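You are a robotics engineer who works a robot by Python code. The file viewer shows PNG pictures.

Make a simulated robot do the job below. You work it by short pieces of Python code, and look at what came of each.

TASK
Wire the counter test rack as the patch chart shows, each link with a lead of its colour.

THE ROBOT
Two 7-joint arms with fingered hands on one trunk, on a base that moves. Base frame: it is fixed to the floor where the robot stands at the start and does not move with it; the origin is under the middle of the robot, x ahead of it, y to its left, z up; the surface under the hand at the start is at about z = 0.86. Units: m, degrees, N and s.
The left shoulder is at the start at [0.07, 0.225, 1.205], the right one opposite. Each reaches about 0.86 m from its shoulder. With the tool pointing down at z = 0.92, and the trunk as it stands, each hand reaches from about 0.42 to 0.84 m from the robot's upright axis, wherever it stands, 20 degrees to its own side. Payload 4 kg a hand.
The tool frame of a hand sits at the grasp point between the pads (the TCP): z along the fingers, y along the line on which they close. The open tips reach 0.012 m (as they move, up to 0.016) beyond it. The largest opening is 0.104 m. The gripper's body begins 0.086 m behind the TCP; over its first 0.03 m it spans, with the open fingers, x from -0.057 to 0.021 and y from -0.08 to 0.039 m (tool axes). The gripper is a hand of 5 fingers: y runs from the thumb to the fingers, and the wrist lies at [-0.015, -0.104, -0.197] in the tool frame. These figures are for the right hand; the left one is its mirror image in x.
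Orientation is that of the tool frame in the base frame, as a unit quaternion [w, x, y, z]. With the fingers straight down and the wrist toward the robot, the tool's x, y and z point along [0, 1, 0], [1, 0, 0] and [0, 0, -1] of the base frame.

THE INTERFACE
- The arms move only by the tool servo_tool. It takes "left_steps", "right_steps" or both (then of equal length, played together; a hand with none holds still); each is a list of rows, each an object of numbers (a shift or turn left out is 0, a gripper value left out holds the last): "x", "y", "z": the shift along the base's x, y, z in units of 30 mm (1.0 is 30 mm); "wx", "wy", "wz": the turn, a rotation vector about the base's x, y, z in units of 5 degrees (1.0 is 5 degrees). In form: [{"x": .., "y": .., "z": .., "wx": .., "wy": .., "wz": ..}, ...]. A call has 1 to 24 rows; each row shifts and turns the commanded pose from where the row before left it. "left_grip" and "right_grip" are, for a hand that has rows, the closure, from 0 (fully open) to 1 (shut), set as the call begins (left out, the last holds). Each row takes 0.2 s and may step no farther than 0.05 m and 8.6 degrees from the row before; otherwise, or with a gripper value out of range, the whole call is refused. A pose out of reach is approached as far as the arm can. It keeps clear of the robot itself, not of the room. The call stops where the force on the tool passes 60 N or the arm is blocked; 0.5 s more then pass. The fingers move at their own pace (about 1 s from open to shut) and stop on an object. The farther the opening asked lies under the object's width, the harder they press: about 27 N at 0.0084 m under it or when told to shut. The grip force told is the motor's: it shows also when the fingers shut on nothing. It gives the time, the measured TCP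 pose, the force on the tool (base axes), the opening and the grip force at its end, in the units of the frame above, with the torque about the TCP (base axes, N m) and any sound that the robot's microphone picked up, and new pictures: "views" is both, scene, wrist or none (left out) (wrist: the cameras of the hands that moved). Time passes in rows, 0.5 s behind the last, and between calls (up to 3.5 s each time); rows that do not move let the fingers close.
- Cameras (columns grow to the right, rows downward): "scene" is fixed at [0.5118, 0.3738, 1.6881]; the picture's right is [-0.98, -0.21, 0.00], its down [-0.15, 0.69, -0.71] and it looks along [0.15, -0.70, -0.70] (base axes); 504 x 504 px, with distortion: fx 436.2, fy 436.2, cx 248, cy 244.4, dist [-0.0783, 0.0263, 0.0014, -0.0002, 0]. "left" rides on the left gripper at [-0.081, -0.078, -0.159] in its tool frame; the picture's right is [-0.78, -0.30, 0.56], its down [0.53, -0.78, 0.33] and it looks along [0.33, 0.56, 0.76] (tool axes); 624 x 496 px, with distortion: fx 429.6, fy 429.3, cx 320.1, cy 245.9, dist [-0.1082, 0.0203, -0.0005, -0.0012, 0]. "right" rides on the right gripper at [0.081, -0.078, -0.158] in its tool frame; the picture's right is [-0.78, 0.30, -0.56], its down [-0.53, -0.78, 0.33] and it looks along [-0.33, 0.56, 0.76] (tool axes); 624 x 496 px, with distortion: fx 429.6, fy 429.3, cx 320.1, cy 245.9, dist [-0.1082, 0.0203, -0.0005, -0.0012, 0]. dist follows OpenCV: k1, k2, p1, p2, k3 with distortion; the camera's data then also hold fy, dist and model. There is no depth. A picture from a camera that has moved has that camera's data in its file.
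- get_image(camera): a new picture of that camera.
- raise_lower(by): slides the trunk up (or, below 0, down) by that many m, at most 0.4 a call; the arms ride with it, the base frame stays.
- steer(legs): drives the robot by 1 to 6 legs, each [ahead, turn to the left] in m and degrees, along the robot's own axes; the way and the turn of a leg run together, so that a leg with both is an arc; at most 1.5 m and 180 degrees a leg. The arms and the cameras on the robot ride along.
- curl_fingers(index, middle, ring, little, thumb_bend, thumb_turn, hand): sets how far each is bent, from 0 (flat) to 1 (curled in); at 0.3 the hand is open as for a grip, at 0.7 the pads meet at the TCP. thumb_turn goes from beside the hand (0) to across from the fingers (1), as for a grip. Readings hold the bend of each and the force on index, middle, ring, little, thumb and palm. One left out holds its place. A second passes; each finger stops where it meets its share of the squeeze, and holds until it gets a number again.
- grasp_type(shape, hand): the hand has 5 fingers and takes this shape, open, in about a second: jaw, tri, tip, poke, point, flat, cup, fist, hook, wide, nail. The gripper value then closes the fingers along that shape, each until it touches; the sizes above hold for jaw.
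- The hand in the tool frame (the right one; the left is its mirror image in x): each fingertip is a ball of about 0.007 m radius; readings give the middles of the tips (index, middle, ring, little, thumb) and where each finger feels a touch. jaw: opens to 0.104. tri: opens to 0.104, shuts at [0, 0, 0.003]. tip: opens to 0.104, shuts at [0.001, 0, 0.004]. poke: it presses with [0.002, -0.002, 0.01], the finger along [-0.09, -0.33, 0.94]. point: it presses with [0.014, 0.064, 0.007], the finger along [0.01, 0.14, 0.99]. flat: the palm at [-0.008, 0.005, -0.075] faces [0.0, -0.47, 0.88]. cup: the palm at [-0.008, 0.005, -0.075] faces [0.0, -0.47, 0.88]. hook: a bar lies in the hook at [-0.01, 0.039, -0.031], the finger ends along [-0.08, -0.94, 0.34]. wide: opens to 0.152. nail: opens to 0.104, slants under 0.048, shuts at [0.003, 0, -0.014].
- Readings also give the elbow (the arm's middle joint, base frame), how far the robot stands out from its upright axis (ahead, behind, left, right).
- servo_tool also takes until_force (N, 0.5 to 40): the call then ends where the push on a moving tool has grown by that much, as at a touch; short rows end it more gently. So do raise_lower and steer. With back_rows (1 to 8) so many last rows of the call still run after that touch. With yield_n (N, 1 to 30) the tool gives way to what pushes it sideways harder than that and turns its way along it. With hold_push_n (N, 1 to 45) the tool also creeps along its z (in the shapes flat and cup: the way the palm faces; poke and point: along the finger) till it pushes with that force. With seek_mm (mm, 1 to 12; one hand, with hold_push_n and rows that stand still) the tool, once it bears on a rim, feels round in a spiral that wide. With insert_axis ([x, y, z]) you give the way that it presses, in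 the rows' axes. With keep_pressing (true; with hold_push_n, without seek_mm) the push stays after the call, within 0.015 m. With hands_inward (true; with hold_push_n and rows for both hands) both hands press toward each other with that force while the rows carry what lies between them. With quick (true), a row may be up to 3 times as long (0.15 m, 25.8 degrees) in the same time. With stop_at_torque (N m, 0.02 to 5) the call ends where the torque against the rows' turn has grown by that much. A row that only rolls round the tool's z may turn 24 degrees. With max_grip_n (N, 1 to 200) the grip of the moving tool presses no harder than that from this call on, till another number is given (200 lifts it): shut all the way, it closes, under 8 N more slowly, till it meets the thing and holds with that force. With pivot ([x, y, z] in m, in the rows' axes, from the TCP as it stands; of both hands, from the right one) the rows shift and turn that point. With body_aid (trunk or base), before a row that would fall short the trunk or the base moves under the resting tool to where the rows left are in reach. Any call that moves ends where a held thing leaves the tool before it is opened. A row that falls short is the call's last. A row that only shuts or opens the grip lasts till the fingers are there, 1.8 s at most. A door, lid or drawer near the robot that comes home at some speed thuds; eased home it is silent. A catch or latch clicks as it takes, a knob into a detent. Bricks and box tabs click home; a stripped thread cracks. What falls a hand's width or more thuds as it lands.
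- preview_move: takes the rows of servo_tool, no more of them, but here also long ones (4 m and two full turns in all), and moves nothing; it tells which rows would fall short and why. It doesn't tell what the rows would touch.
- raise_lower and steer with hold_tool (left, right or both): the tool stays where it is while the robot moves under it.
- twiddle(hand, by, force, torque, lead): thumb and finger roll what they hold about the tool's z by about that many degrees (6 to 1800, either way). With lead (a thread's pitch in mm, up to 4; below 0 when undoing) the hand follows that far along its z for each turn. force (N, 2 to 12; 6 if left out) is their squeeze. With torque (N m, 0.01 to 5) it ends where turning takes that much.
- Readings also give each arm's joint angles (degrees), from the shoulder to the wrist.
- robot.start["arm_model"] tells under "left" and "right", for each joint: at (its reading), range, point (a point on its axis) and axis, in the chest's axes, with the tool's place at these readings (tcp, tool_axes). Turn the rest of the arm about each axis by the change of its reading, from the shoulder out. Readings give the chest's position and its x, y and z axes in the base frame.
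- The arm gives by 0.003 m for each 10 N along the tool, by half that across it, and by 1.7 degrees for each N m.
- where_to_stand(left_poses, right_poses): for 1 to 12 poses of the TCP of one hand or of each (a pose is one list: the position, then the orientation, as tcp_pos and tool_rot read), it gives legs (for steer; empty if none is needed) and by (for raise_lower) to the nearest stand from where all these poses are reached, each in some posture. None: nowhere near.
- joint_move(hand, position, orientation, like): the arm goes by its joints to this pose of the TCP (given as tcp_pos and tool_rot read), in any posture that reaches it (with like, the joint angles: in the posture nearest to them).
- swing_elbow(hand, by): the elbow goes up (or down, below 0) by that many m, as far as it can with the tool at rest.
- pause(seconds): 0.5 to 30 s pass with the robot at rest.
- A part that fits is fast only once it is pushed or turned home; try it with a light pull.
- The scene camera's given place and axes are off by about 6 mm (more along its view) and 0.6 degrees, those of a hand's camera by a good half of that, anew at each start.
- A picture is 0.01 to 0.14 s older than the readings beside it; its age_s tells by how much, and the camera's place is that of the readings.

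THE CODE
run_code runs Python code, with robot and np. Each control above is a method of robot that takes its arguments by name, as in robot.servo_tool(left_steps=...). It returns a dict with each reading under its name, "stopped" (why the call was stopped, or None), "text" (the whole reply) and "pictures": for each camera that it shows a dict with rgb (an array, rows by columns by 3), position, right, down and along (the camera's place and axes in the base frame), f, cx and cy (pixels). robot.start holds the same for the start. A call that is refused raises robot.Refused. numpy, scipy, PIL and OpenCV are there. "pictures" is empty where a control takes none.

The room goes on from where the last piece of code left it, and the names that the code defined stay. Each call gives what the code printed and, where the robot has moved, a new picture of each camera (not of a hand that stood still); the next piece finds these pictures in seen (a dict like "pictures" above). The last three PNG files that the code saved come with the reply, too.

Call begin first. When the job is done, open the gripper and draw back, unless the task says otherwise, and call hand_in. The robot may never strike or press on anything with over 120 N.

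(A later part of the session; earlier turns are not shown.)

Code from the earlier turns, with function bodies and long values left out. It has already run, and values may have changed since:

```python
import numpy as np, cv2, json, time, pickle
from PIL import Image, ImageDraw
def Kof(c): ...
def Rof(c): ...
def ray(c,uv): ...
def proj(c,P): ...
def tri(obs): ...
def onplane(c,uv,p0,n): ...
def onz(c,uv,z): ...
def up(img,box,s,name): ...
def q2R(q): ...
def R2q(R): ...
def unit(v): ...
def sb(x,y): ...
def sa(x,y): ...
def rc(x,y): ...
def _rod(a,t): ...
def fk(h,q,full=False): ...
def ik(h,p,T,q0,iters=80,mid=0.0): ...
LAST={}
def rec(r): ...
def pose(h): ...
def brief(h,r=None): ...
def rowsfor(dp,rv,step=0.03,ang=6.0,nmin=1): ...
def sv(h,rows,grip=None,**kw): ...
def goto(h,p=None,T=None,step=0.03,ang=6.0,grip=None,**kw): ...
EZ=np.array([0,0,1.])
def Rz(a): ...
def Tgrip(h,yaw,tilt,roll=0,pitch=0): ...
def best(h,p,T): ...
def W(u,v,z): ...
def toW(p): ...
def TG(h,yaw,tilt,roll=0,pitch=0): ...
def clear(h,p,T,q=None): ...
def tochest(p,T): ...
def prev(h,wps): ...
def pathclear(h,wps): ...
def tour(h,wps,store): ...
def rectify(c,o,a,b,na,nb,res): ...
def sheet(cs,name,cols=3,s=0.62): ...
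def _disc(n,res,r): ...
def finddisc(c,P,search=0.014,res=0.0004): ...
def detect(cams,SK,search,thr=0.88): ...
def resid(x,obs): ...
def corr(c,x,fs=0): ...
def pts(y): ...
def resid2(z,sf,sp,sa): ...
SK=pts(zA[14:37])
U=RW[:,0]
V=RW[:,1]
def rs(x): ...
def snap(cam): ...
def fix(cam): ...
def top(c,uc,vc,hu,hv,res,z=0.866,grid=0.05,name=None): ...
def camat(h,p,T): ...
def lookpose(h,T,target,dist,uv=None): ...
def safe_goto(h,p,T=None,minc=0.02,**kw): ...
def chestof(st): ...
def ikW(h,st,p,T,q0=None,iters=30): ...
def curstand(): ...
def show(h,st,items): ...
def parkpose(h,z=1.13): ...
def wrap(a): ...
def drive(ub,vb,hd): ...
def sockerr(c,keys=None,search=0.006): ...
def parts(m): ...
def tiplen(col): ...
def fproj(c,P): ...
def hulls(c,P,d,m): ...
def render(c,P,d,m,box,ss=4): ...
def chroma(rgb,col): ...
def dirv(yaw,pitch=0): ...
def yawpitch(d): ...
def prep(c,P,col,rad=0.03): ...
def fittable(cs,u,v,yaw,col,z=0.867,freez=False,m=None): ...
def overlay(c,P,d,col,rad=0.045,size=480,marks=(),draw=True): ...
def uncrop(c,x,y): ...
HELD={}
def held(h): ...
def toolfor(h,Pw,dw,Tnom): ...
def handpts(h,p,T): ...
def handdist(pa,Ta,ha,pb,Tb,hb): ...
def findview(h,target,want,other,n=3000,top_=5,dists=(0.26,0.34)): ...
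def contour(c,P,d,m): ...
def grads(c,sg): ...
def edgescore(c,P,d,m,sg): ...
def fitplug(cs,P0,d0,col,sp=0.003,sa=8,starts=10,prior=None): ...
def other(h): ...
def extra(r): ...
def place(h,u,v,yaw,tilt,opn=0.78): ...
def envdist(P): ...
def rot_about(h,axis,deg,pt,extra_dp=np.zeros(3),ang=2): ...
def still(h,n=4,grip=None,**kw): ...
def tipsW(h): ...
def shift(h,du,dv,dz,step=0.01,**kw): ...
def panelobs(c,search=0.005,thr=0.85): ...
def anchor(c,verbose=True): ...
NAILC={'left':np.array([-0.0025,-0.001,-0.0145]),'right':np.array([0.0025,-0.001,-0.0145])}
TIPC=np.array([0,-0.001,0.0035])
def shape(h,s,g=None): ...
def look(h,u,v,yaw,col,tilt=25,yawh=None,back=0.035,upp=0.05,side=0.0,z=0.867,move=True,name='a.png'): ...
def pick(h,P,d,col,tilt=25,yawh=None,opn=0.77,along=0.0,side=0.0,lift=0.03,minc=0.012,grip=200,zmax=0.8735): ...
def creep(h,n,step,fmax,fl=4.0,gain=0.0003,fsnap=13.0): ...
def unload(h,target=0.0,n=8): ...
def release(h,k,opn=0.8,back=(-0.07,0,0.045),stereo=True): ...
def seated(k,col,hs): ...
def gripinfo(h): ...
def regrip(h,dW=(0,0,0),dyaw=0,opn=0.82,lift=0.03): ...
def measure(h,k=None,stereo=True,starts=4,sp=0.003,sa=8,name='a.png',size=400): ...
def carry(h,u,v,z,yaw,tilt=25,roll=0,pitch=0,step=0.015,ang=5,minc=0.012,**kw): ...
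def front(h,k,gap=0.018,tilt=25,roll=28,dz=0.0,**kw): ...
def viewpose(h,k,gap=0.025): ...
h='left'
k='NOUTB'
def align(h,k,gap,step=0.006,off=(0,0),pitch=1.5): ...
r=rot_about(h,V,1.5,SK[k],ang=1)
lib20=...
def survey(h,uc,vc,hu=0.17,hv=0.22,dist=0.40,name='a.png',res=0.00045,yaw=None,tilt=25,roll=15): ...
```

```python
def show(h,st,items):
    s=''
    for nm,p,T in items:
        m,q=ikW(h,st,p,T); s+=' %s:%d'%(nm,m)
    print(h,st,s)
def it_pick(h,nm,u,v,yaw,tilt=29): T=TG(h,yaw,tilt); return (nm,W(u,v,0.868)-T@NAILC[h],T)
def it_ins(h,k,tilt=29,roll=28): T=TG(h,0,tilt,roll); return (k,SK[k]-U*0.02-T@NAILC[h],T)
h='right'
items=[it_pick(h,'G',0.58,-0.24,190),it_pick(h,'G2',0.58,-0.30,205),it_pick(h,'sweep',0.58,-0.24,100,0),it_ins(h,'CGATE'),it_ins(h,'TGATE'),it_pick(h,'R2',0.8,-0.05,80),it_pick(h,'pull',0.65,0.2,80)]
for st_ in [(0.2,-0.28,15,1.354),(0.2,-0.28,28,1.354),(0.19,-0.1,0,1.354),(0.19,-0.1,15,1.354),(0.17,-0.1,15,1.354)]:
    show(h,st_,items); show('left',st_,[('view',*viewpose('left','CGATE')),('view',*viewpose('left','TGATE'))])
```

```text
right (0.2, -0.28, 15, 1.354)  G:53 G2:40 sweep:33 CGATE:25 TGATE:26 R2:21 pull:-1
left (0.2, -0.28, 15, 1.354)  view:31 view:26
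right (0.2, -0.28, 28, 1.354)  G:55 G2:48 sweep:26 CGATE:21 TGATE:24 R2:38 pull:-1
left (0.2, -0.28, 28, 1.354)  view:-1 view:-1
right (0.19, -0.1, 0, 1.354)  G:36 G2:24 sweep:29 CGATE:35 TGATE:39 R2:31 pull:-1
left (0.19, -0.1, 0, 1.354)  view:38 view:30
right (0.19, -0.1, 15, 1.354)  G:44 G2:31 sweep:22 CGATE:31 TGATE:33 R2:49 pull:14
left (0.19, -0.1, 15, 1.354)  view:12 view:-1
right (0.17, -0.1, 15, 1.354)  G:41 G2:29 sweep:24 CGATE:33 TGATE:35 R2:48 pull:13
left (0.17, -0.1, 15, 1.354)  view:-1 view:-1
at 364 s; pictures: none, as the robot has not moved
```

```python
safe_goto('left',*parkpose('left',1.15)); safe_goto('right',*parkpose('right',1.15))
drive(0.19,-0.10,3)
h='right'
shape(h,'tip',1.0)
safe_goto(h,W(0.60,-0.30,1.0),TG(h,100,0))
safe_goto(h,W(0.61,-0.31,0.94),TG(h,100,0)); sv(h,[{}]); c=snap(h); brief(h)
Pa,da=fittable([c],0.583,-0.236,190,'green'); Pb,db=fittable([c],0.59,-0.254,187,'green'); print(toW(Pa),yawpitch(da),toW(Pb),yawpitch(db))
top(c,0.62,-0.25,0.09,0.1,0.0004,z=0.867,grid=0.02,name='a.png');
```

```text
drive [[0.0, -72.009], [-0.181, 0.0], [0.0, 89.74]] None [ 0.189 -0.099  3.622  1.354]
right t 380.8 p [0.4893, -0.4778, 0.9387] F [0.0, 0.6, 0.0] gap 0.0001 gf 26.8 ff [0.0, 0.0, 0.0, 0.0, 0.1, 0.0] q [16.7, 62.8, -54.9, 127.0, 14.3, -59.9, 62.8]  
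[ 0.5847 -0.2371  0.867 ] (-168.24012660644624, 0.0) [ 0.592  -0.2543  0.867 ] (-174.5385998065752, 0.0)
at 381 s; pictures: scene, right, left, a.png
```

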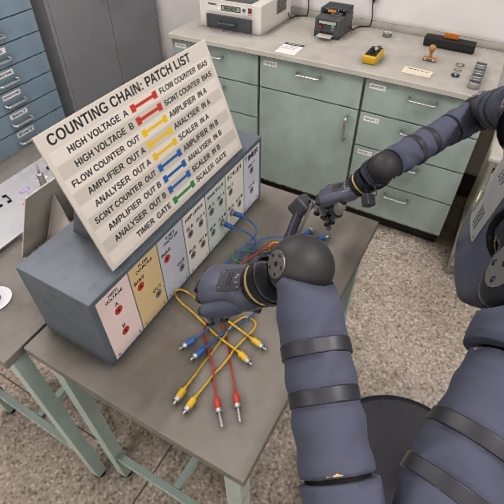

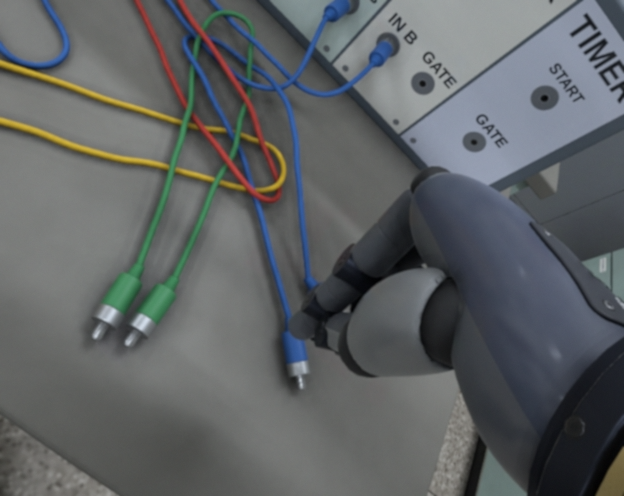

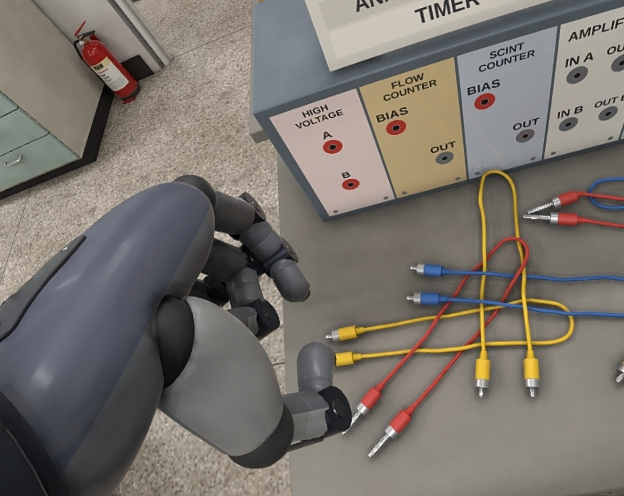

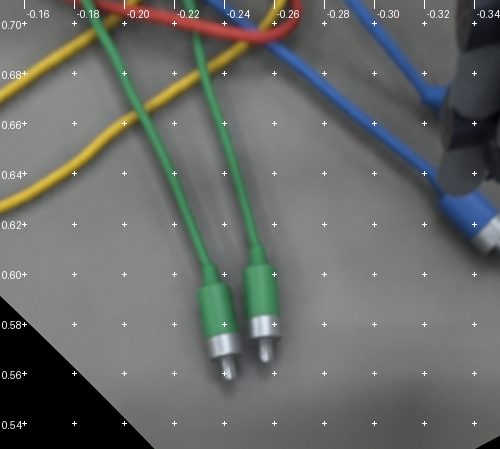

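```python
lib21=r'''
def sweep(h,pts,yaw,tilt=0,step=0.005):
    shape(h,'tip'); sv(h,[{}],0.97)
    T=TG(h,yaw,tilt);pg=W(*pts[0],0.868)-T@TIPC
    safe_goto(h,pg+EZ*0.035,T,minc=0.012); sv(h,[{}])
    r=goto(h,pg+EZ*0.008,T,step=0.005,until_force=2.5)
    if not r['stopped']: r=sv(h,rowsfor(-EZ*0.016,np.zeros(3),0.002),until_force=2.0)
    print('tips z',tipsW(h)[:,2],r[h+'_finger forces'])
    shift(h,0,0,0.001)
    for a,b in zip(pts[:-1],pts[1:]):
        r=sv(h,rowsfor(W(b[0]-a[0],b[1]-a[1],0),np.zeros(3),step)[:24],until_force=6)
        if r['stopped']: print(r['stopped'],toW(r[h+'_force'])); break
    shift(h,0,0,0.05)
'''
open('lib21.py','w').write(lib21); exec(lib21)
sweep(h,[(0.628,-0.2365),(0.607,-0.235),(0.594,-0.215),(0.592,-0.18)],100)
goto(h,W(0.61,-0.27,0.95)); sv(h,[{}]); c=snap(h)
top(c,0.62,-0.2,0.09,0.14,0.0004,z=0.867,grid=0.02,name='a.png');
```

```text
tips z [0.8718 0.8726] [0.1, 0.0, 0.0, 0.0, 0.1, 0.0]
at 403 s; pictures: scene, right, a.png
```

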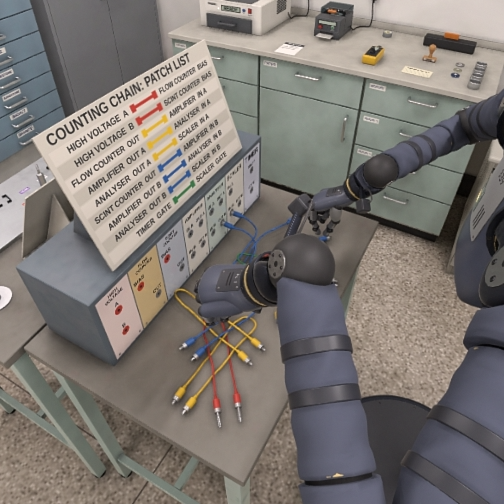

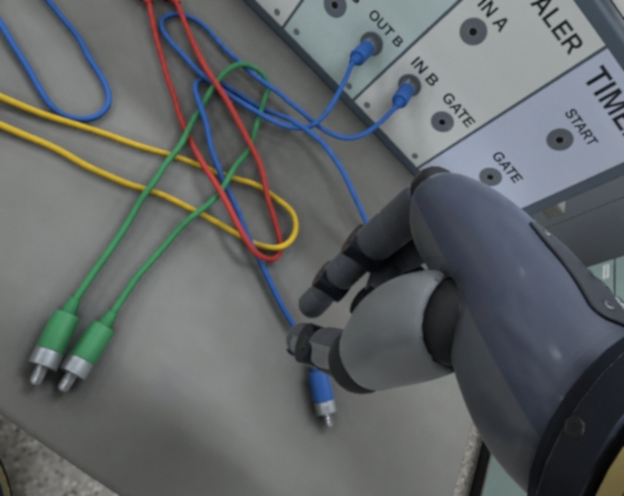

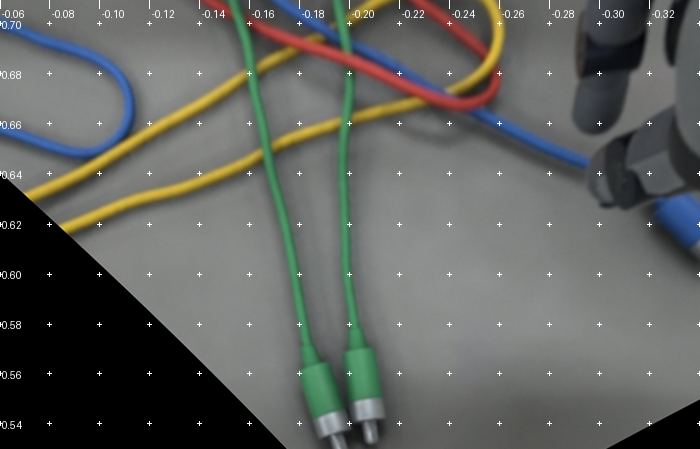

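```python
sv(h,[{}],0.88)
safe_goto(h,W(0.60,-0.23,0.95),TG(h,150,5))
P,d,c,im=look(h,0.56,-0.206,188,'green',tilt=8,back=0.05,upp=0.05,side=0.02,name=None); brief(h)
P2,d2=fittable([c],0.555,-0.187,197,'green'); print(toW(P2),yawpitch(d2))
sheet([im,top(c,0.585,-0.2,0.06,0.06,0.0003,z=0.867,grid=0.02)],'a.png',2,1)
```

```text
plug [ 0.5597 -0.2039  0.867 ] [-173.9    0. ]
right t 407.9 p [0.5191, -0.3896, 0.92] F [-0.6, -0.3, -0.4] gap 0.0091 gf 0.0 ff [0.0, 0.1, 0.0, 0.0, 0.0, 0.1] q [44.8, 46.3, -70.7, 94.8, 94.8, -61.5, -57.9]  
[ 0.5535 -0.1884  0.867 ] (-162.745794586394, 0.0)
at 408 s; pictures: scene, right, a.png
```

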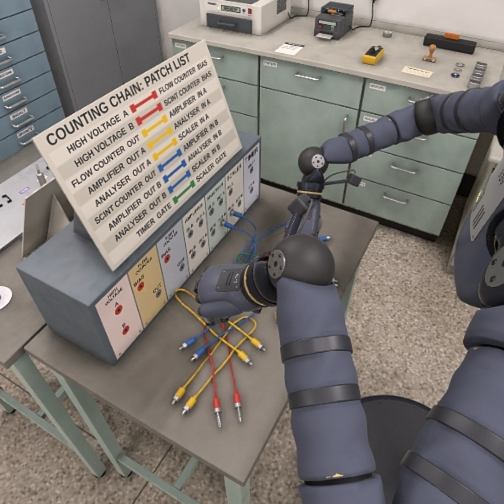

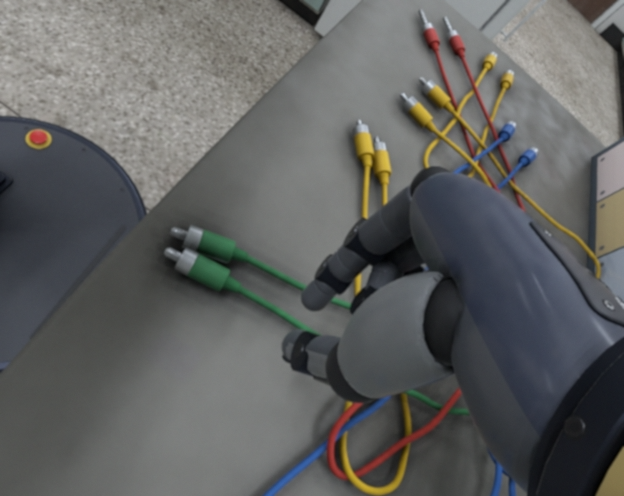

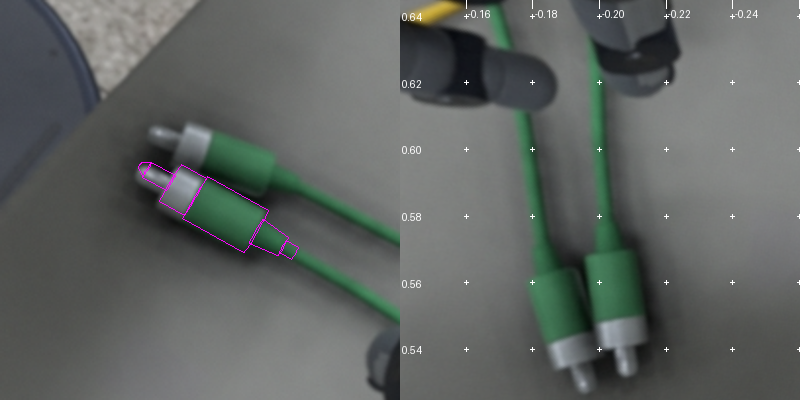

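```python
def pickneck(h,P,d,col,s=-0.019,side=0.0,opn=0.87,tilt=5,lift=0.02,yawh=None):
    yaw=yawpitch(d)[0] if yawh is None else yawh
    T=TG(h,yaw,tilt,1.5); pg=P+d*s+dirv(yaw+90)*side-T@TIPC
    sv(h,[{}],opn); print('gap',LAST[h+'_finger_gap'],LAST[h+'_fingertips'][0],LAST[h+'_fingertips'][4])
    safe_goto(h,pg+EZ*0.025,T,minc=0.012,step=0.02); sv(h,[{}])
    goto(h,pg+EZ*0.011,T,step=0.005); sv(h,[{}])
    r=sv(h,rowsfor(-EZ*0.018,np.zeros(3),0.002),until_force=3.0)
    tw=tipsW(h); print('tips',tw,r[h+'_finger forces'],r.get(h+'_touch'))
    return overlay(snap(h),P,d,col,0.05,400)
im=pickneck(h,P,d,'green',s=-0.0195,side=0.002)
sheet([im],'a.png',1,1)
```

```text
gap 0.0107 [0.001, 0.0128, 0.0043] [-0.0005, -0.0147, 0.0031]
tips [[ 0.5794 -0.1895  0.8691]
 [ 0.5827 -0.2183  0.8707]] [0.7, 0.1, 0.1, 0.0, 0.1, 0.0] [[0.0027, 0.0155, 0.0126], None, None, None, None]
at 413 s; pictures: scene, right, a.png
```

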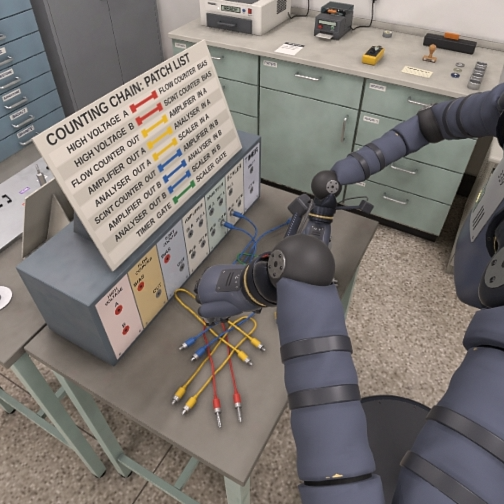

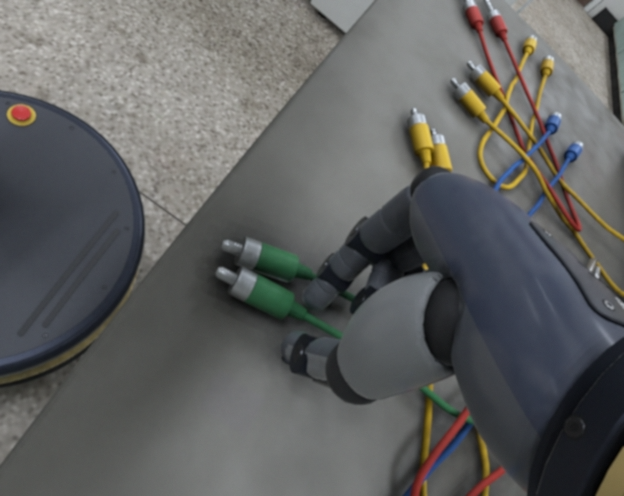

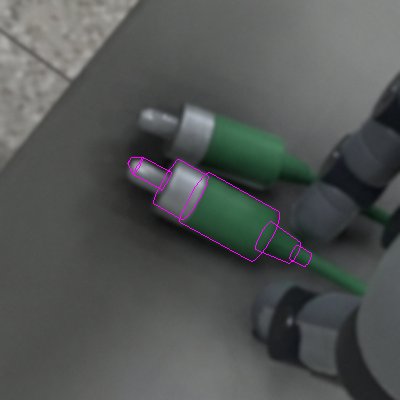

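```python
r=sv(h,[{}]*4,1.0,max_grip_n=8); brief(h); print(r[h+'_fingertips'][0],r[h+'_fingertips'][4],r.get(h+'_touch'))
r=shift(h,0,0,0.012,0.003); brief(h); im1=np.array(snap(h)['rgb'])
if not r['stopped']:
    p,T=pose(h); r=goto(h,p+W(0.025,-0.075,0),Rz(15)@T,step=0.008); brief(h)
sheet([im1],'a.png',1,0.8)
```

```text
right t 414.6 p [0.4935, -0.3678, 0.8738] F [-0.7, 1.0, 0.7] gap 0.0002 gf 3.6 ff [3.9, 0.0, 0.0, 0.1, 2.4, 0.1] q [40.0, 46.0, -74.8, 97.9, 85.7, -51.9, -53.7]  
[0.001, 0.0076, 0.0047] [0.0001, -0.0074, 0.0037] [[0.0026, 0.005, 0.0076], None, None, None, [0.0025, -0.0018, 0.0066]]
right t 415.7 p [0.4934, -0.3678, 0.8839] F [0.1, -0.1, -1.7] gap 0.0002 gf 3.6 ff [2.2, 0.0, 0.1, 0.0, 2.0, 0.0] q [40.7, 46.9, -74.4, 99.7, 85.6, -52.7, -52.2]  
right t 418.2 p [0.4954, -0.4456, 0.8848] F [0.1, -0.3, -0.5] gap 0.0002 gf 3.6 ff [1.5, 0.0, 0.0, 0.1, 2.0, 0.0] q [42.7, 49.3, -71.4, 89.1, 98.5, -66.0, -80.3]
at 418 s; pictures: scene, right, a.png
```

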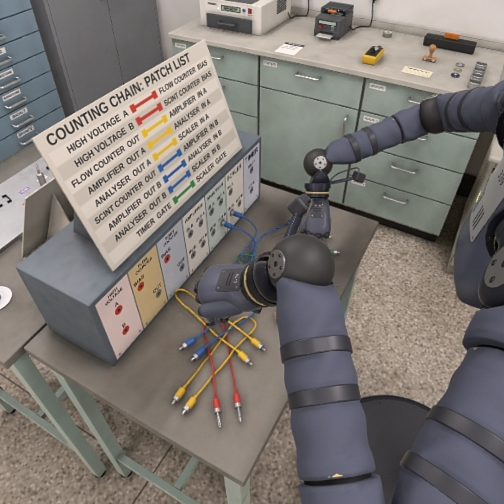

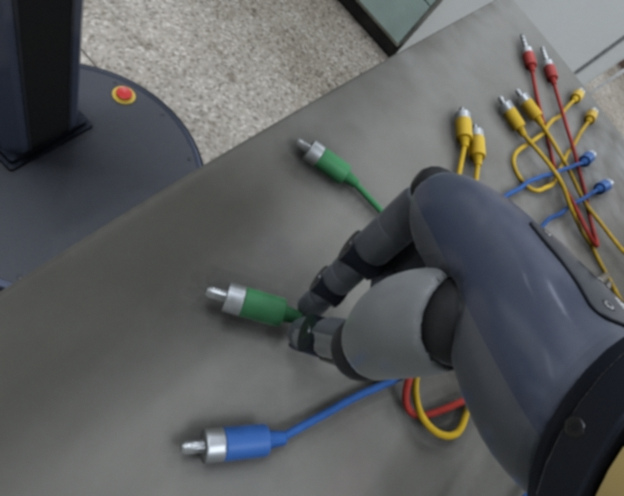

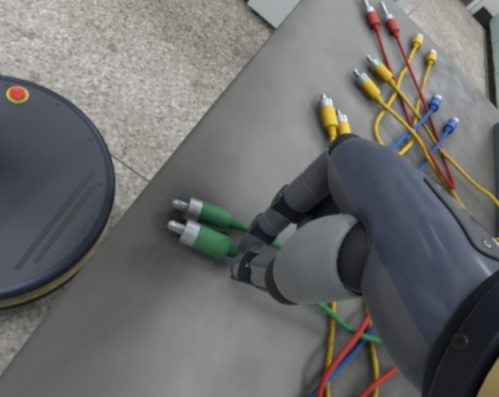

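```python
r=sv(h,rowsfor(-EZ*0.016,np.zeros(3),0.002),until_force=2.5); sv(h,[{}],0.87); shift(h,0,0,0.06)
shape(h,'nail',0.77)
P,d,c,im=look(h,0.5535,-0.188,197,'green',tilt=29,name=None); brief(h); print(toW(LAST['right_elbow']))
sheet([im,top(c,0.585,-0.22,0.08,0.08,0.0004,z=0.867,grid=0.02)],'a.png',2,1)
```

```text
plug [ 0.5546 -0.19    0.867 ] [-163.3    0. ]
right t 428.6 p [0.5023, -0.3426, 0.9049] F [0.3, -0.3, -0.1] gap 0.0244 gf 0.0 ff [0.1, 0.1, 0.1, 0.0, 0.1, 0.0] q [48.5, 30.3, -75.0, 75.3, 103.9, -80.2, -59.9]  
[ 0.5071 -0.4532  1.1641]
at 429 s; pictures: scene, right, a.png
```

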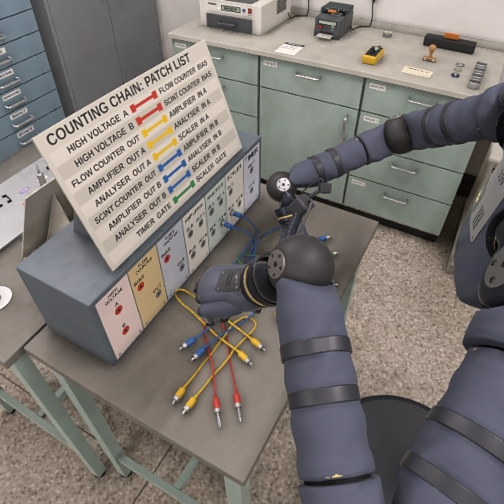

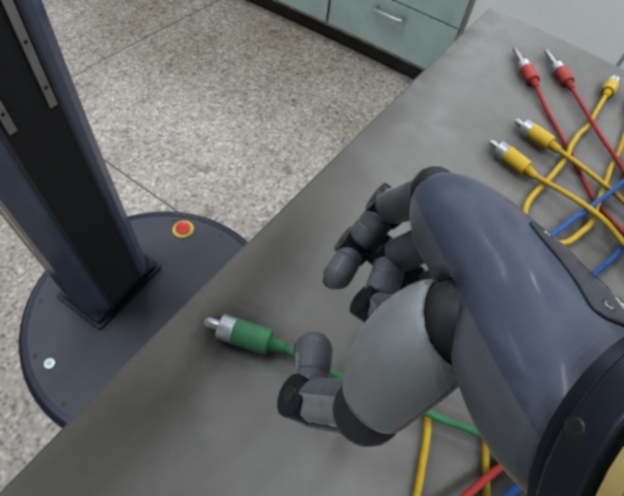

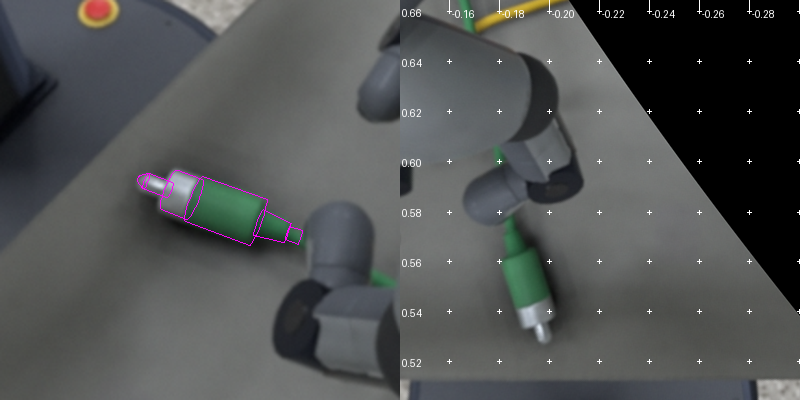

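```python
lib22=r'''
def touchdown(h,maxd=0.018):
    for i in range(3):
        r=sv(h,rowsfor(-EZ*maxd,np.zeros(3),0.002),until_force=2.5 if i==0 else 2.0)
        if not r['stopped']: return False
        r=sv(h,rowsfor(-EZ*0.0005,np.zeros(3))+[{}]*3)
        if r[h+'_mean force'][2]>0.6 or max(r[h+'_finger forces'])>0.6: return True
        maxd=0.006
    return False
def pick(h,P,d,col,tilt=29,yawh=None,opn=0.77,along=-0.0015,side=0.0,lift=0.03,minc=0.012,grip=200,zmax=0.8725):
    yaw=yawpitch(d)[0] if yawh is None else yawh
    T=TG(h,yaw,tilt,1.0);nail=LAST[h+'_shape']=='nail';pc=NAILC[h] if nail else TIPC
    pg=P+d*along+dirv(yaw+90)*side-T@pc
    sv(h,[{}],opn)
    if clear(h,pg,T)[1:].min()<minc: raise RuntimeError('clearance %s'%clear(h,pg,T))
    t=prev(h,[(pg+EZ*0.035,T),(pg,T)])
    if not t.startswith('every'): raise RuntimeError(t)
    goto(h,pg+EZ*0.035,T,step=0.02); sv(h,[{}])
    r=goto(h,pg+EZ*0.009,T,step=0.005,until_force=3.5)
    ok=touchdown(h);r=LAST
    tw=tipsW(h);print('touch',ok,'tips z',tw[:,2],'ff',r[h+'_finger forces'],'Fz',r[h+'_mean force'][2])
    c=snap(h);im=overlay(c,P,d,col,0.06,400)
    if tw[:,2].mean()>zmax or not ok:
        print('NOT ON THE TABLE',r.get(h+'_touch')); Image.fromarray(im).save('a.png'); return False
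    r=sv(h,[{}]*5,1.0,max_grip_n=grip)
    r=sv(h,rowsfor(EZ*0.01,np.zeros(3),0.003)+rowsfor(EZ*(lift-0.01),np.zeros(3),0.008)+[{}]); brief(h)
    HELD[h]=dict(P=pc-TG(h,0,tilt).T@U*along+[0,0,0.001],d=TG(h,0,tilt).T@U,col=col)
    gripinfo(h)
    sheet([im]+measure(h,stereo=False,sa=8,name=None,starts=4),'a.png',2,1)
    return not r['stopped']
'''
open('lib22.py','w').write(lib22); exec(lib22)
ok=pick(h,P,d,'green')
```

```text
touch True tips z [0.8685 0.87  ] ff [2.4, 0.0, 0.1, 0.0, 0.1, 0.1] Fz 2.4
right t 438.2 p [0.4694, -0.3468, 0.8833] F [0.2, 0.3, -0.9] gap 0.0082 gf 12.7 ff [10.8, 0.0, 0.1, 0.1, 10.6, 0.0] q [44.4, 33.4, -74.9, 80.2, 100.8, -77.3, -58.6]  
contacts below tip centres mm [0.4 0.5] gap 0.0082 N 10.8
fit [199, 192] moved [-0.4 -2.3 -0.2] yaw/pitch [-158.1    6.1] loc [  4.6  -3.1 -12.1]
at 438 s; pictures: scene, right, a.png
```

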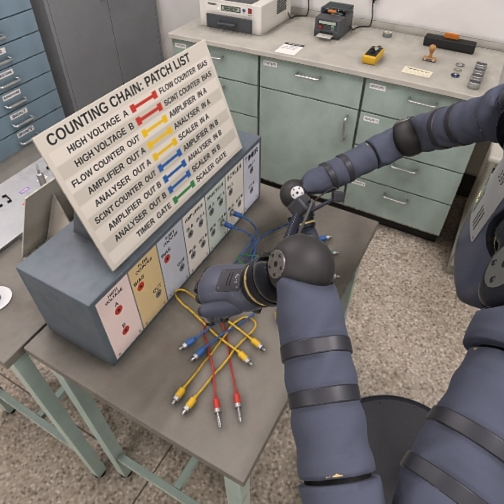

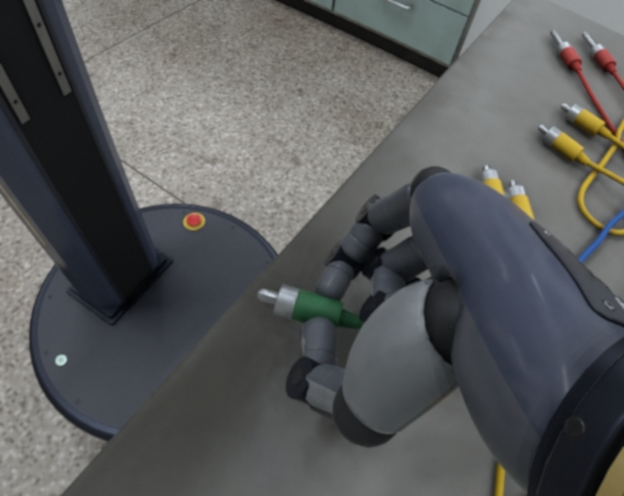

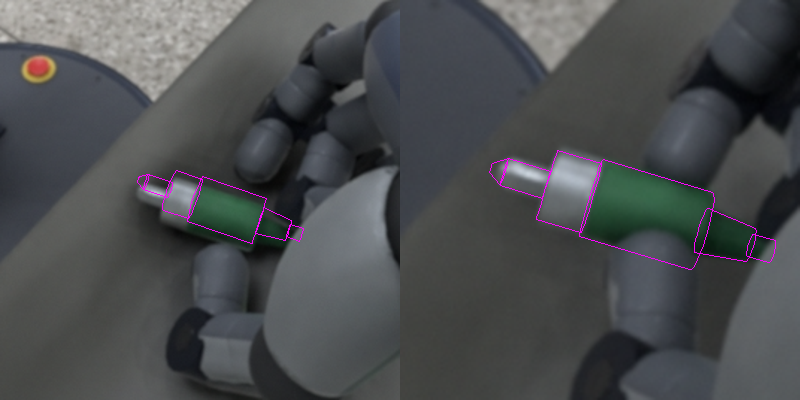

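```python
k='CGATE'
carry(h,0.60,-0.20,0.96,165,29,0)
carry(h,0.66,-0.23,0.98,90,29,10)
carry(h,0.73,-0.29,0.975,0,29,28); brief(h)
carry(h,0.78,-0.296,0.935,0,29,28)
front(h,k,tilt=29)
pv,Tv=viewpose('left',k); print(toW(pv),handdist(pv,Tv,'left',*pose(h),h))
sv('left',[{}],0.9)
safe_goto('left',pv+W(-0.03,0.08,0.08),Tv); safe_goto('left',pv,Tv); sv('left',[{}])
_=measure(h,k)
```

```text
right t 448.2 p [0.6102, -0.4906, 0.9615] F [0.2, -1.0, 0.1] gap 0.0077 gf 12.2 ff [9.9, 0.1, 0.0, 0.0, 9.9, 0.1] q [26.9, 32.3, -38.5, 104.9, 23.0, -102.3, 147.6]  
clear when home [0.0534 0.0193 0.0073] q [35.6, 24.8, -40.8, 78.3, 21.4, -88.2, 139.6] F [-0.1195  0.3817  0.    ] gap 0.0077
[ 0.7325 -0.1458  0.9721] 0.1072850430313385
right anch 6 med 0.04 shift [ 0.4  0.7 -0.5]
left anch 16 med 0.07 shift [0.4 0.2 0.7]
fit [339, 339] moved [ 0.5 -1.6 -2.2] yaw/pitch [-1.1 -0.1] loc [  4.8  -0.7 -10.8] TIP-socket [-17.   -1.9  -4.5]
at 457 s; pictures: scene, right, left, a.png
```

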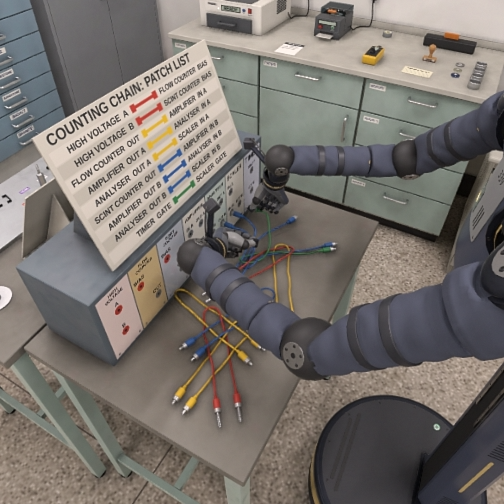

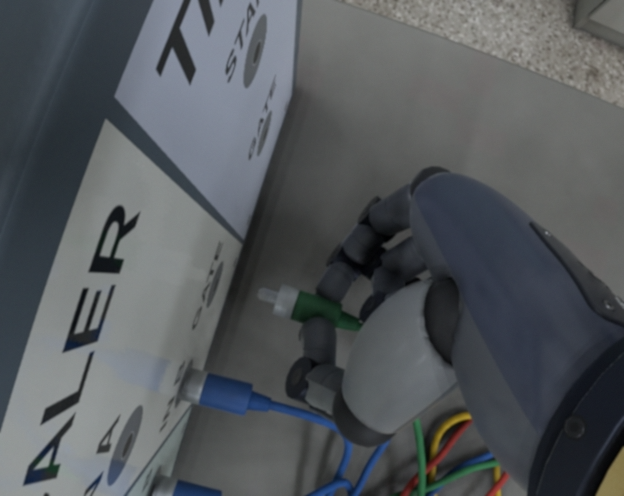

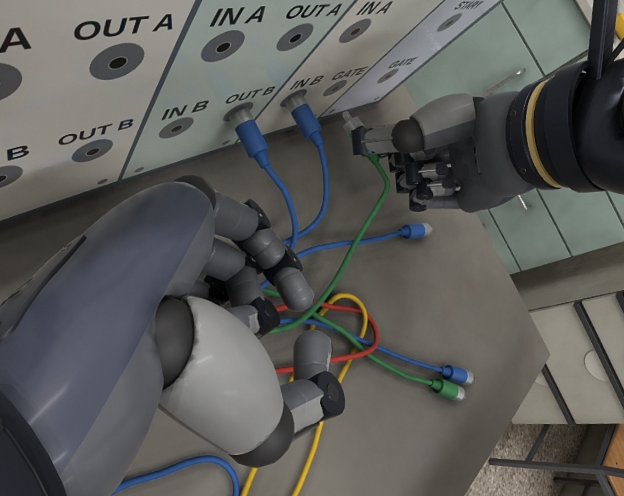

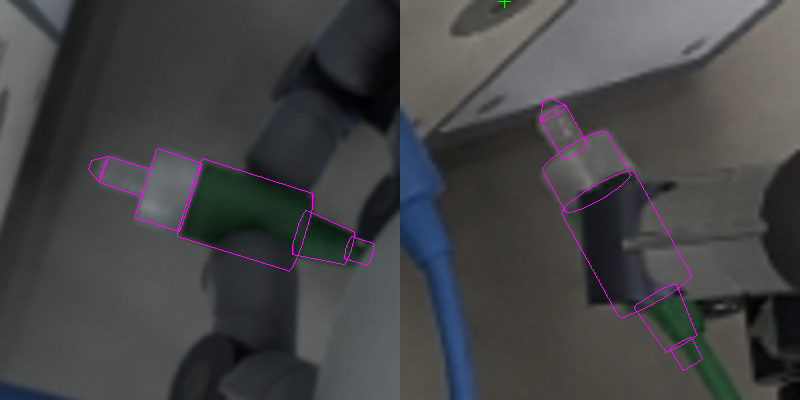

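```python
def insert(h,k,pitch=1.5,fmax=22,n=26,gap=0.017):
    align(h,k,gap,pitch=pitch); ims=measure(h,k,name=None)
    H=HELD[h]; e=toW(H['Pw']+H['dw']*tiplen(H['col'])-SK[k])
    sheet(ims,'b.png',2,0.7)
    if np.hypot(e[1],e[2])>0.003: print('still off'); return False
    align(h,k,0.002,pitch=pitch)
    return creep(h,n,0.001,fmax)
s=insert(h,k,pitch=2.0); gripinfo(h)
if s: release(h,k)
```

```text
clear when home [0.0554 0.0223 0.0159]
right anch 7 med 0.08 shift [0.7 0.6 0.4]
left anch 14 med 0.06 shift [ 0.4 -0.4 -0.7]
fit [345, 341] moved [-0.  -0.1 -0.3] yaw/pitch [-0.7 -2.9] loc [  4.7  -0.5 -10.6] TIP-socket [-17.2   0.3  -1.3]
clear when home [0.0538 0.0271 0.0315]
1.0:[-0.3 0.4 -0.1|10] 2.0:[0.1 0.1 0.1|10] 3.0:[-0.9 -0.9 -0.7|10] 4.0:[-1.6 -0.7 -1.0|21] 5.0:[-2.4 -0.3 -0.7|22] 6.0:[-2.8 -0.2 -0.7|22] 7.0:[-4.3 0.2 -0.2|22] 8.0:[-5.1 -0.2 -0.8|22] 9.0:[-5.7 -0.5 -0.1|22] 10.0:[-6.4 -0.9 -1.0|23] 11.0:[-7.7 -0.1 -1.3|23] 12.0:[-8.7 0.0 -0.9|23] 13.0:[-9.9 0.5 -0.7|23] 14.0:[-11.7 0.3 -0.9|23] 15.0:[-12.6 1.0 -0.1|23] 16.0:[-9.7 0.4 -0.3|23]heard: snap 17.0:[-9.4 0.7 -0.8|23] 18.0:[-12.0 0.3 0.4|23] 19.0:[-13.0 -0.3 -0.6|24] 20.0:[-14.9 0.7 0.3|24] travel [12.5  0.2 -1.5]
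contacts below tip centres mm [0.6 2.7] gap 0.0076 N 24.4
force now [-0.7  0.3  0.5]
force now [ 1.9 -0.6 -0. ]
force now [0.7 0.1 0.8]
right anch 9 med 0.06 shift [-0.6 -0.7  0.2]
left anch 15 med 0.06 shift [ 0.5 -0.4 -0.7]
CGATE body centre - socket [-18.6   0.3  -1.2] [-3.5  1.5] [286, 286, 286]
at 489 s; pictures: scene, right, b.png, a.png
```

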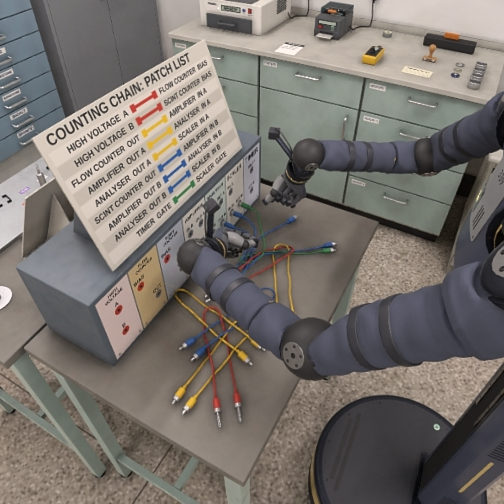

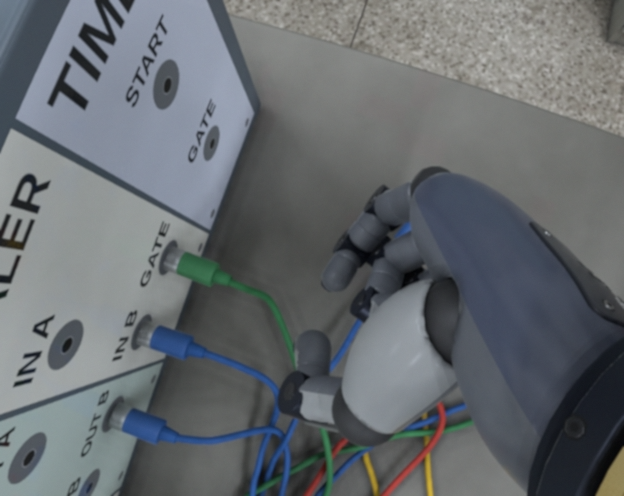

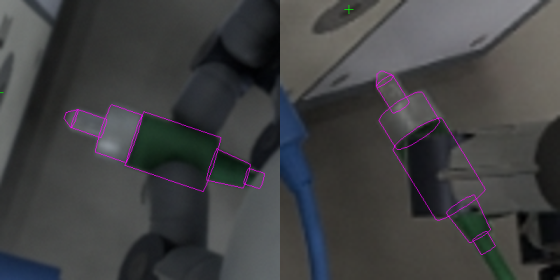

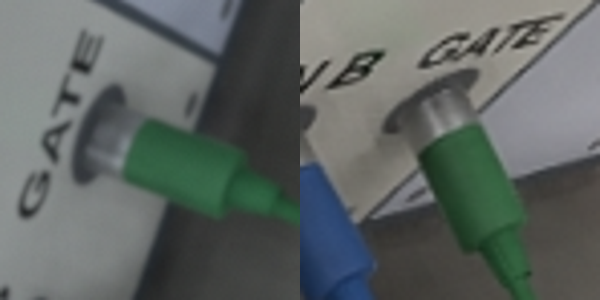

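```python
shift('right',-0.02,0,0.04)
safe_goto('right',W(0.66,-0.52,1.10),TG('right',70,20))
shift('left',-0.02,0.02,0.05)
c=survey('left',0.69,-0.24,hu=0.17,hv=0.2,dist=0.38)
```

```text
cam [ 0.6135 -0.1343  1.2236]
at 497 s; pictures: scene, right, left, a.png
```

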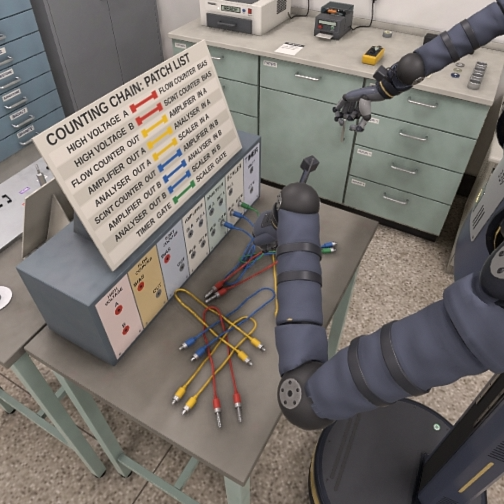

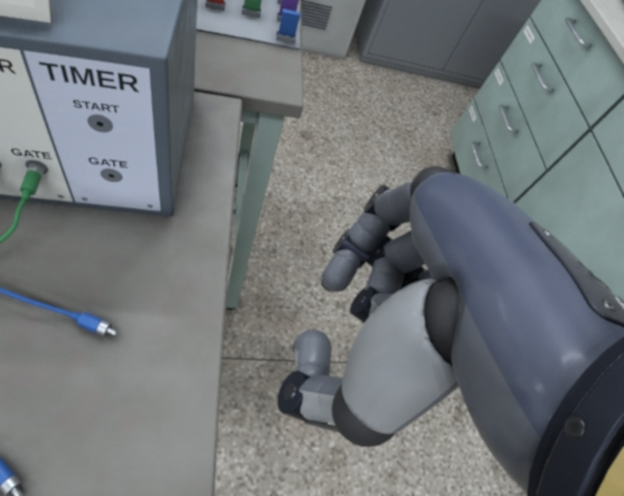

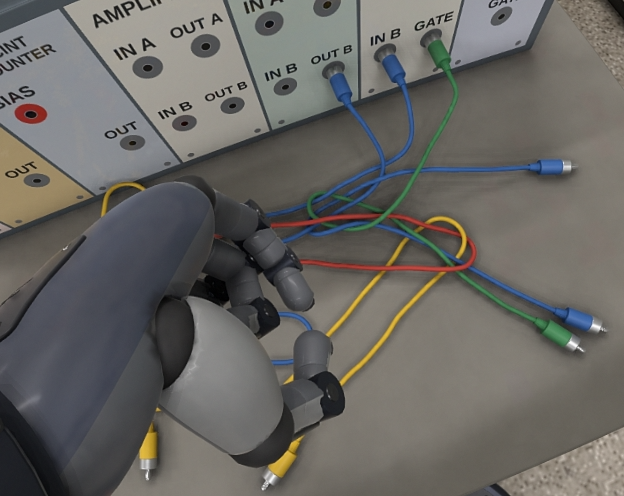

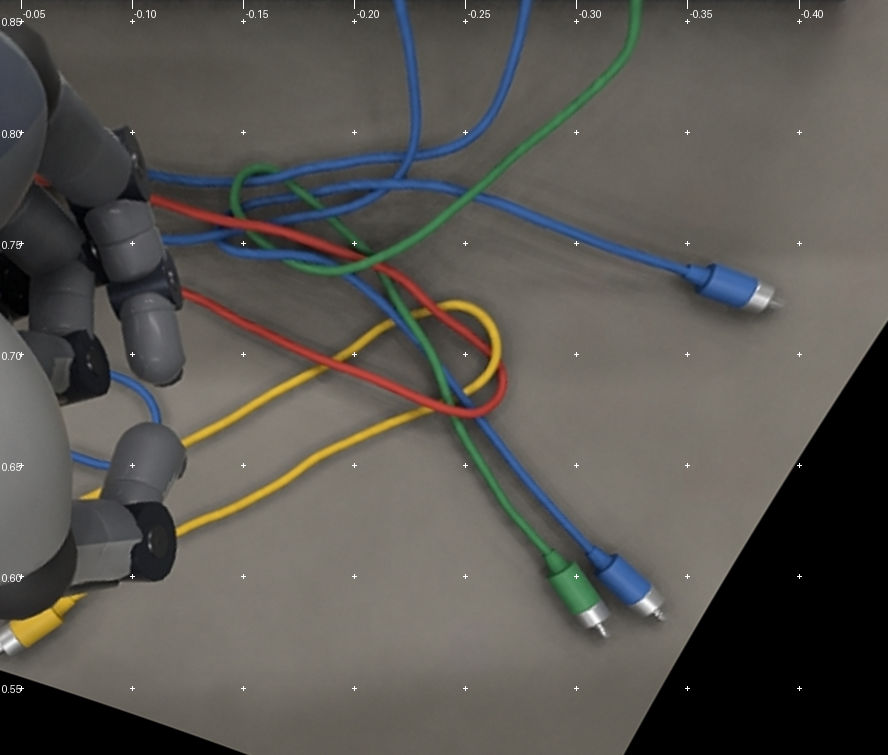

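```python
Pg,dg=fittable([c],0.593,-0.299,-150,'green'); Pb,db=fittable([c],0.598,-0.321,-138,'blue'); print(toW(Pg),yawpitch(dg),toW(Pb),yawpitch(db))
safe_goto('left',*parkpose('left',1.15))
h='right'; shape(h,'tip',0.87)
safe_goto(h,W(0.63,-0.34,0.98),TG(h,160,5))
P,d,c2,im=look(h,0.598,-0.321,222,'blue',tilt=5,back=0.05,upp=0.05,side=0.02,name=None); brief(h)
n_=dirv(yawpitch(d)[0]+90); N0=P-d*0.0195; t_=((N0-Pg)@d)/(dg@d); print('green cable offset',(Pg+dg*t_-N0)@n_)
sheet([im,top(c2,0.61,-0.31,0.06,0.06,0.0003,z=0.867,grid=0.02)],'a.png',2,1)
```

```text
[ 0.5961 -0.2974  0.867 ] (-143.97657582867285, 0.0) [ 0.5996 -0.3191  0.867 ] (-133.03775534064727, 0.0)
Traceback (most recent call last):
  File "code65", line 6, in <module>
    P,d,c2,im=look(h,0.598,-0.321,222,'blue',tilt=5,back=0.05,upp=0.05,side=0.02,name=None); brief(h)
              ~~~~^^^^^^^^^^^^^^^^^^^^^^^^^^^^^^^^^^^^^^^^^^^^^^^^^^^^^^^^^^^^^^^^^^^^^^^^^
RuntimeError: right hand would fall short: row 1, 2, 3 (row 1: joint 1, 2 at its end (1 is at the shoulder); short by 0.007 m and 5.0 degrees; another posture of the arm reaches the last pose; with body_aid the robot looks for a place from which the rows are in reach)
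right fingertips at the last pose, as now bent (base frame): [[0.523, -0.469, 0.918], [0.542, -0.481, 0.968], [0.559, -0.476, 0.974], [0.57, -0.472, 0.98], [0.535, -0.496, 0.919]][0.0795 0.074  0.0888]
at 507 s; pictures: scene, right, left
```

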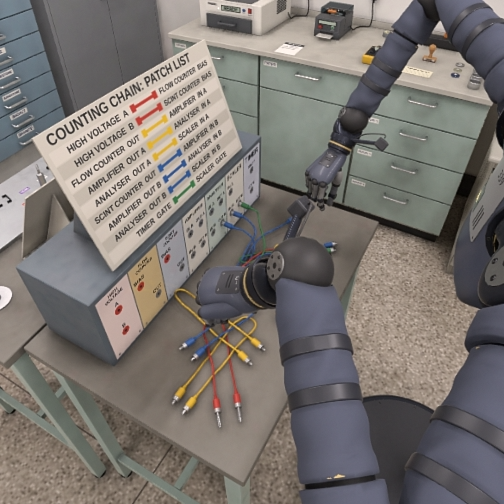

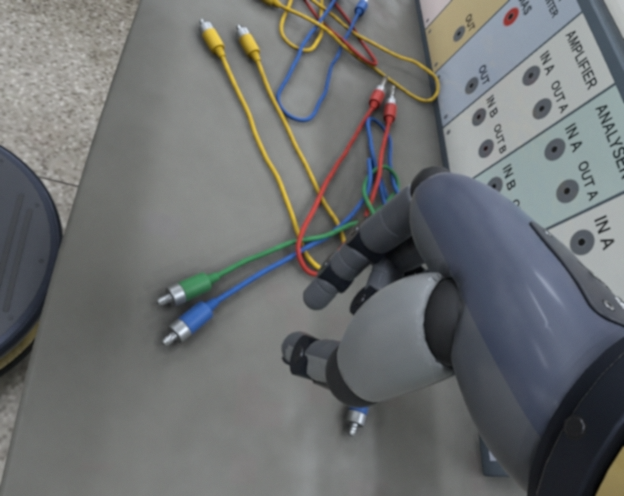

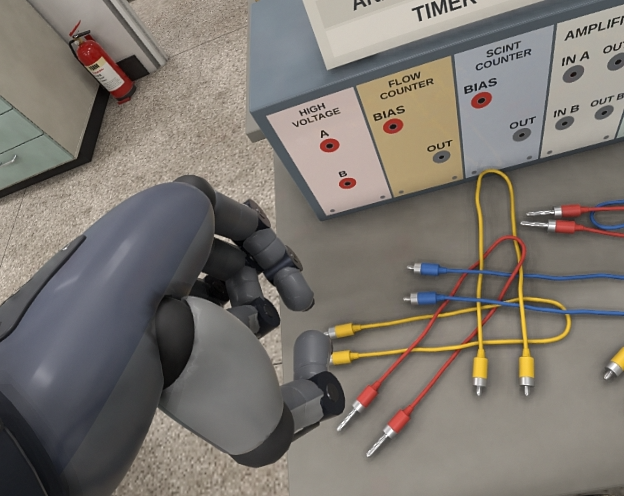

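```python
brief('right'); print(toW(LAST['right_elbow']),curstand())
print(ikW('right',curstand(),*pose('right')))
T=TG('right',222,5); print(ikW('right',curstand(),W(0.61,-0.31,0.872),T))
```

```text
right t 506.8 p [0.4985, -0.5137, 0.9786] F [-0.3, 0.0, -0.6] gap 0.0135 gf 0.0 ff [0.0, 0.1, 0.0, 0.0, 0.0, 0.1] q [-61.8, 135.8, 7.6, 106.2, 26.1, 20.5, 54.8]  
[ 0.5055 -0.5351  1.4481] (np.float64(0.18978922046408836), np.float64(-0.09942118383741803), np.float64(3.5747010360049547), np.float64(1.3543))
(37.48800879431762, array([ 23.6237,  66.2449, -41.8169, 106.512 ,  93.4126, -55.7534, -44.4098]))
(28.426483432383634, array([  37.407 ,   42.4974,  -59.142 ,   78.9752,   91.5699,  -86.5735, -102.1144]))
at 507 s; pictures: none, as the robot has not moved
```

```python
safe_goto('right',W(0.60,-0.38,1.03),TG('right',120,5)); brief('right')
r=rec(robot.swing_elbow(hand='right',by=-0.25)); brief('right'); print(toW(LAST['right_elbow'])); extra(r)
```

```text
right t 508.7 p [0.4594, -0.5409, 1.0294] F [0.0, 0.1, -0.4] gap 0.0135 gf 0.0 ff [0.0, 0.0, 0.1, 0.1, 0.1, 0.0] q [-33.4, 111.2, -6.8, 127.9, 35.4, -13.2, 62.2]  
right t 510.3 p [0.4605, -0.5422, 1.0301] F [-0.2, -0.3, -0.4] gap 0.0135 gf 0.2 ff [0.1, 0.0, 0.0, 0.1, 0.0, 0.0] q [-28.0, 90.7, -1.0, 127.5, 62.3, -30.1, 23.5]  
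[ 0.3145 -0.6475  1.3514]
at 510 s; pictures: scene, right
```

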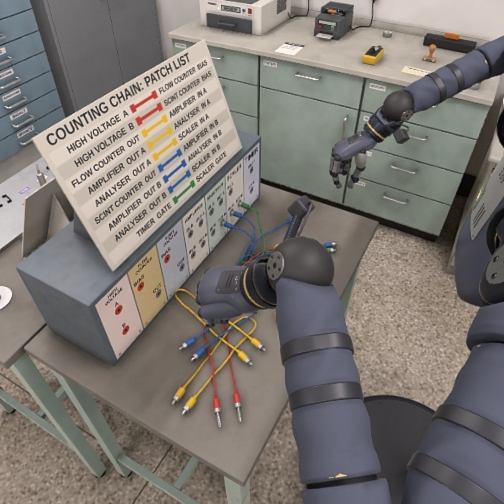

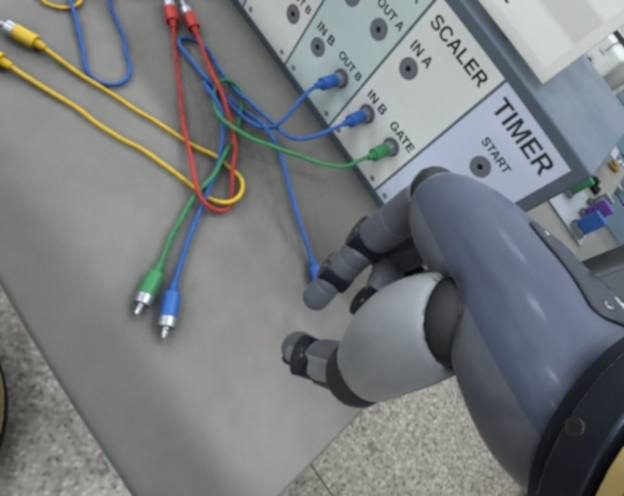

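```python
r=rec(robot.swing_elbow(hand='right',by=-0.15)); brief('right'); print(toW(LAST['right_elbow']))
if LAST['right_joint angles'][1]>70 or LAST['right_joint angles'][0]<0:
    p=W(0.62,-0.36,1.07);T=TG('right',120,5); m,q=ikW('right',curstand(),p,T); print(m,q)
    r=rec(robot.joint_move(hand='right',position=p.tolist(),orientation=R2q(T),like=q.tolist())); brief('right'); print(toW(LAST['right_elbow'])); extra(r)
```

```text
right t 510.9 p [0.4602, -0.5424, 1.0302] F [-0.8, 0.1, -0.6] gap 0.0135 gf 0.1 ff [0.0, 0.1, 0.0, 0.0, 0.0, 0.1] q [-27.3, 89.1, -0.7, 127.5, 62.9, -31.7, 22.0]  
[ 0.31   -0.647   1.3432]
15.070588794874112 [ 24.6053  85.9205 -42.3899 128.9294  67.1123 -42.1473  22.3738]
right t 513.1 p [0.4854, -0.5281, 1.0698] F [-0.2, -0.6, -1.0] gap 0.0135 gf 0.1 ff [0.0, 0.0, 0.1, 0.0, 0.1, 0.1] q [20.3, 85.4, -38.3, 129.0, 66.4, -42.4, 22.5]  
[ 0.3205 -0.6476  1.3292]
at 513 s; pictures: scene, right
```

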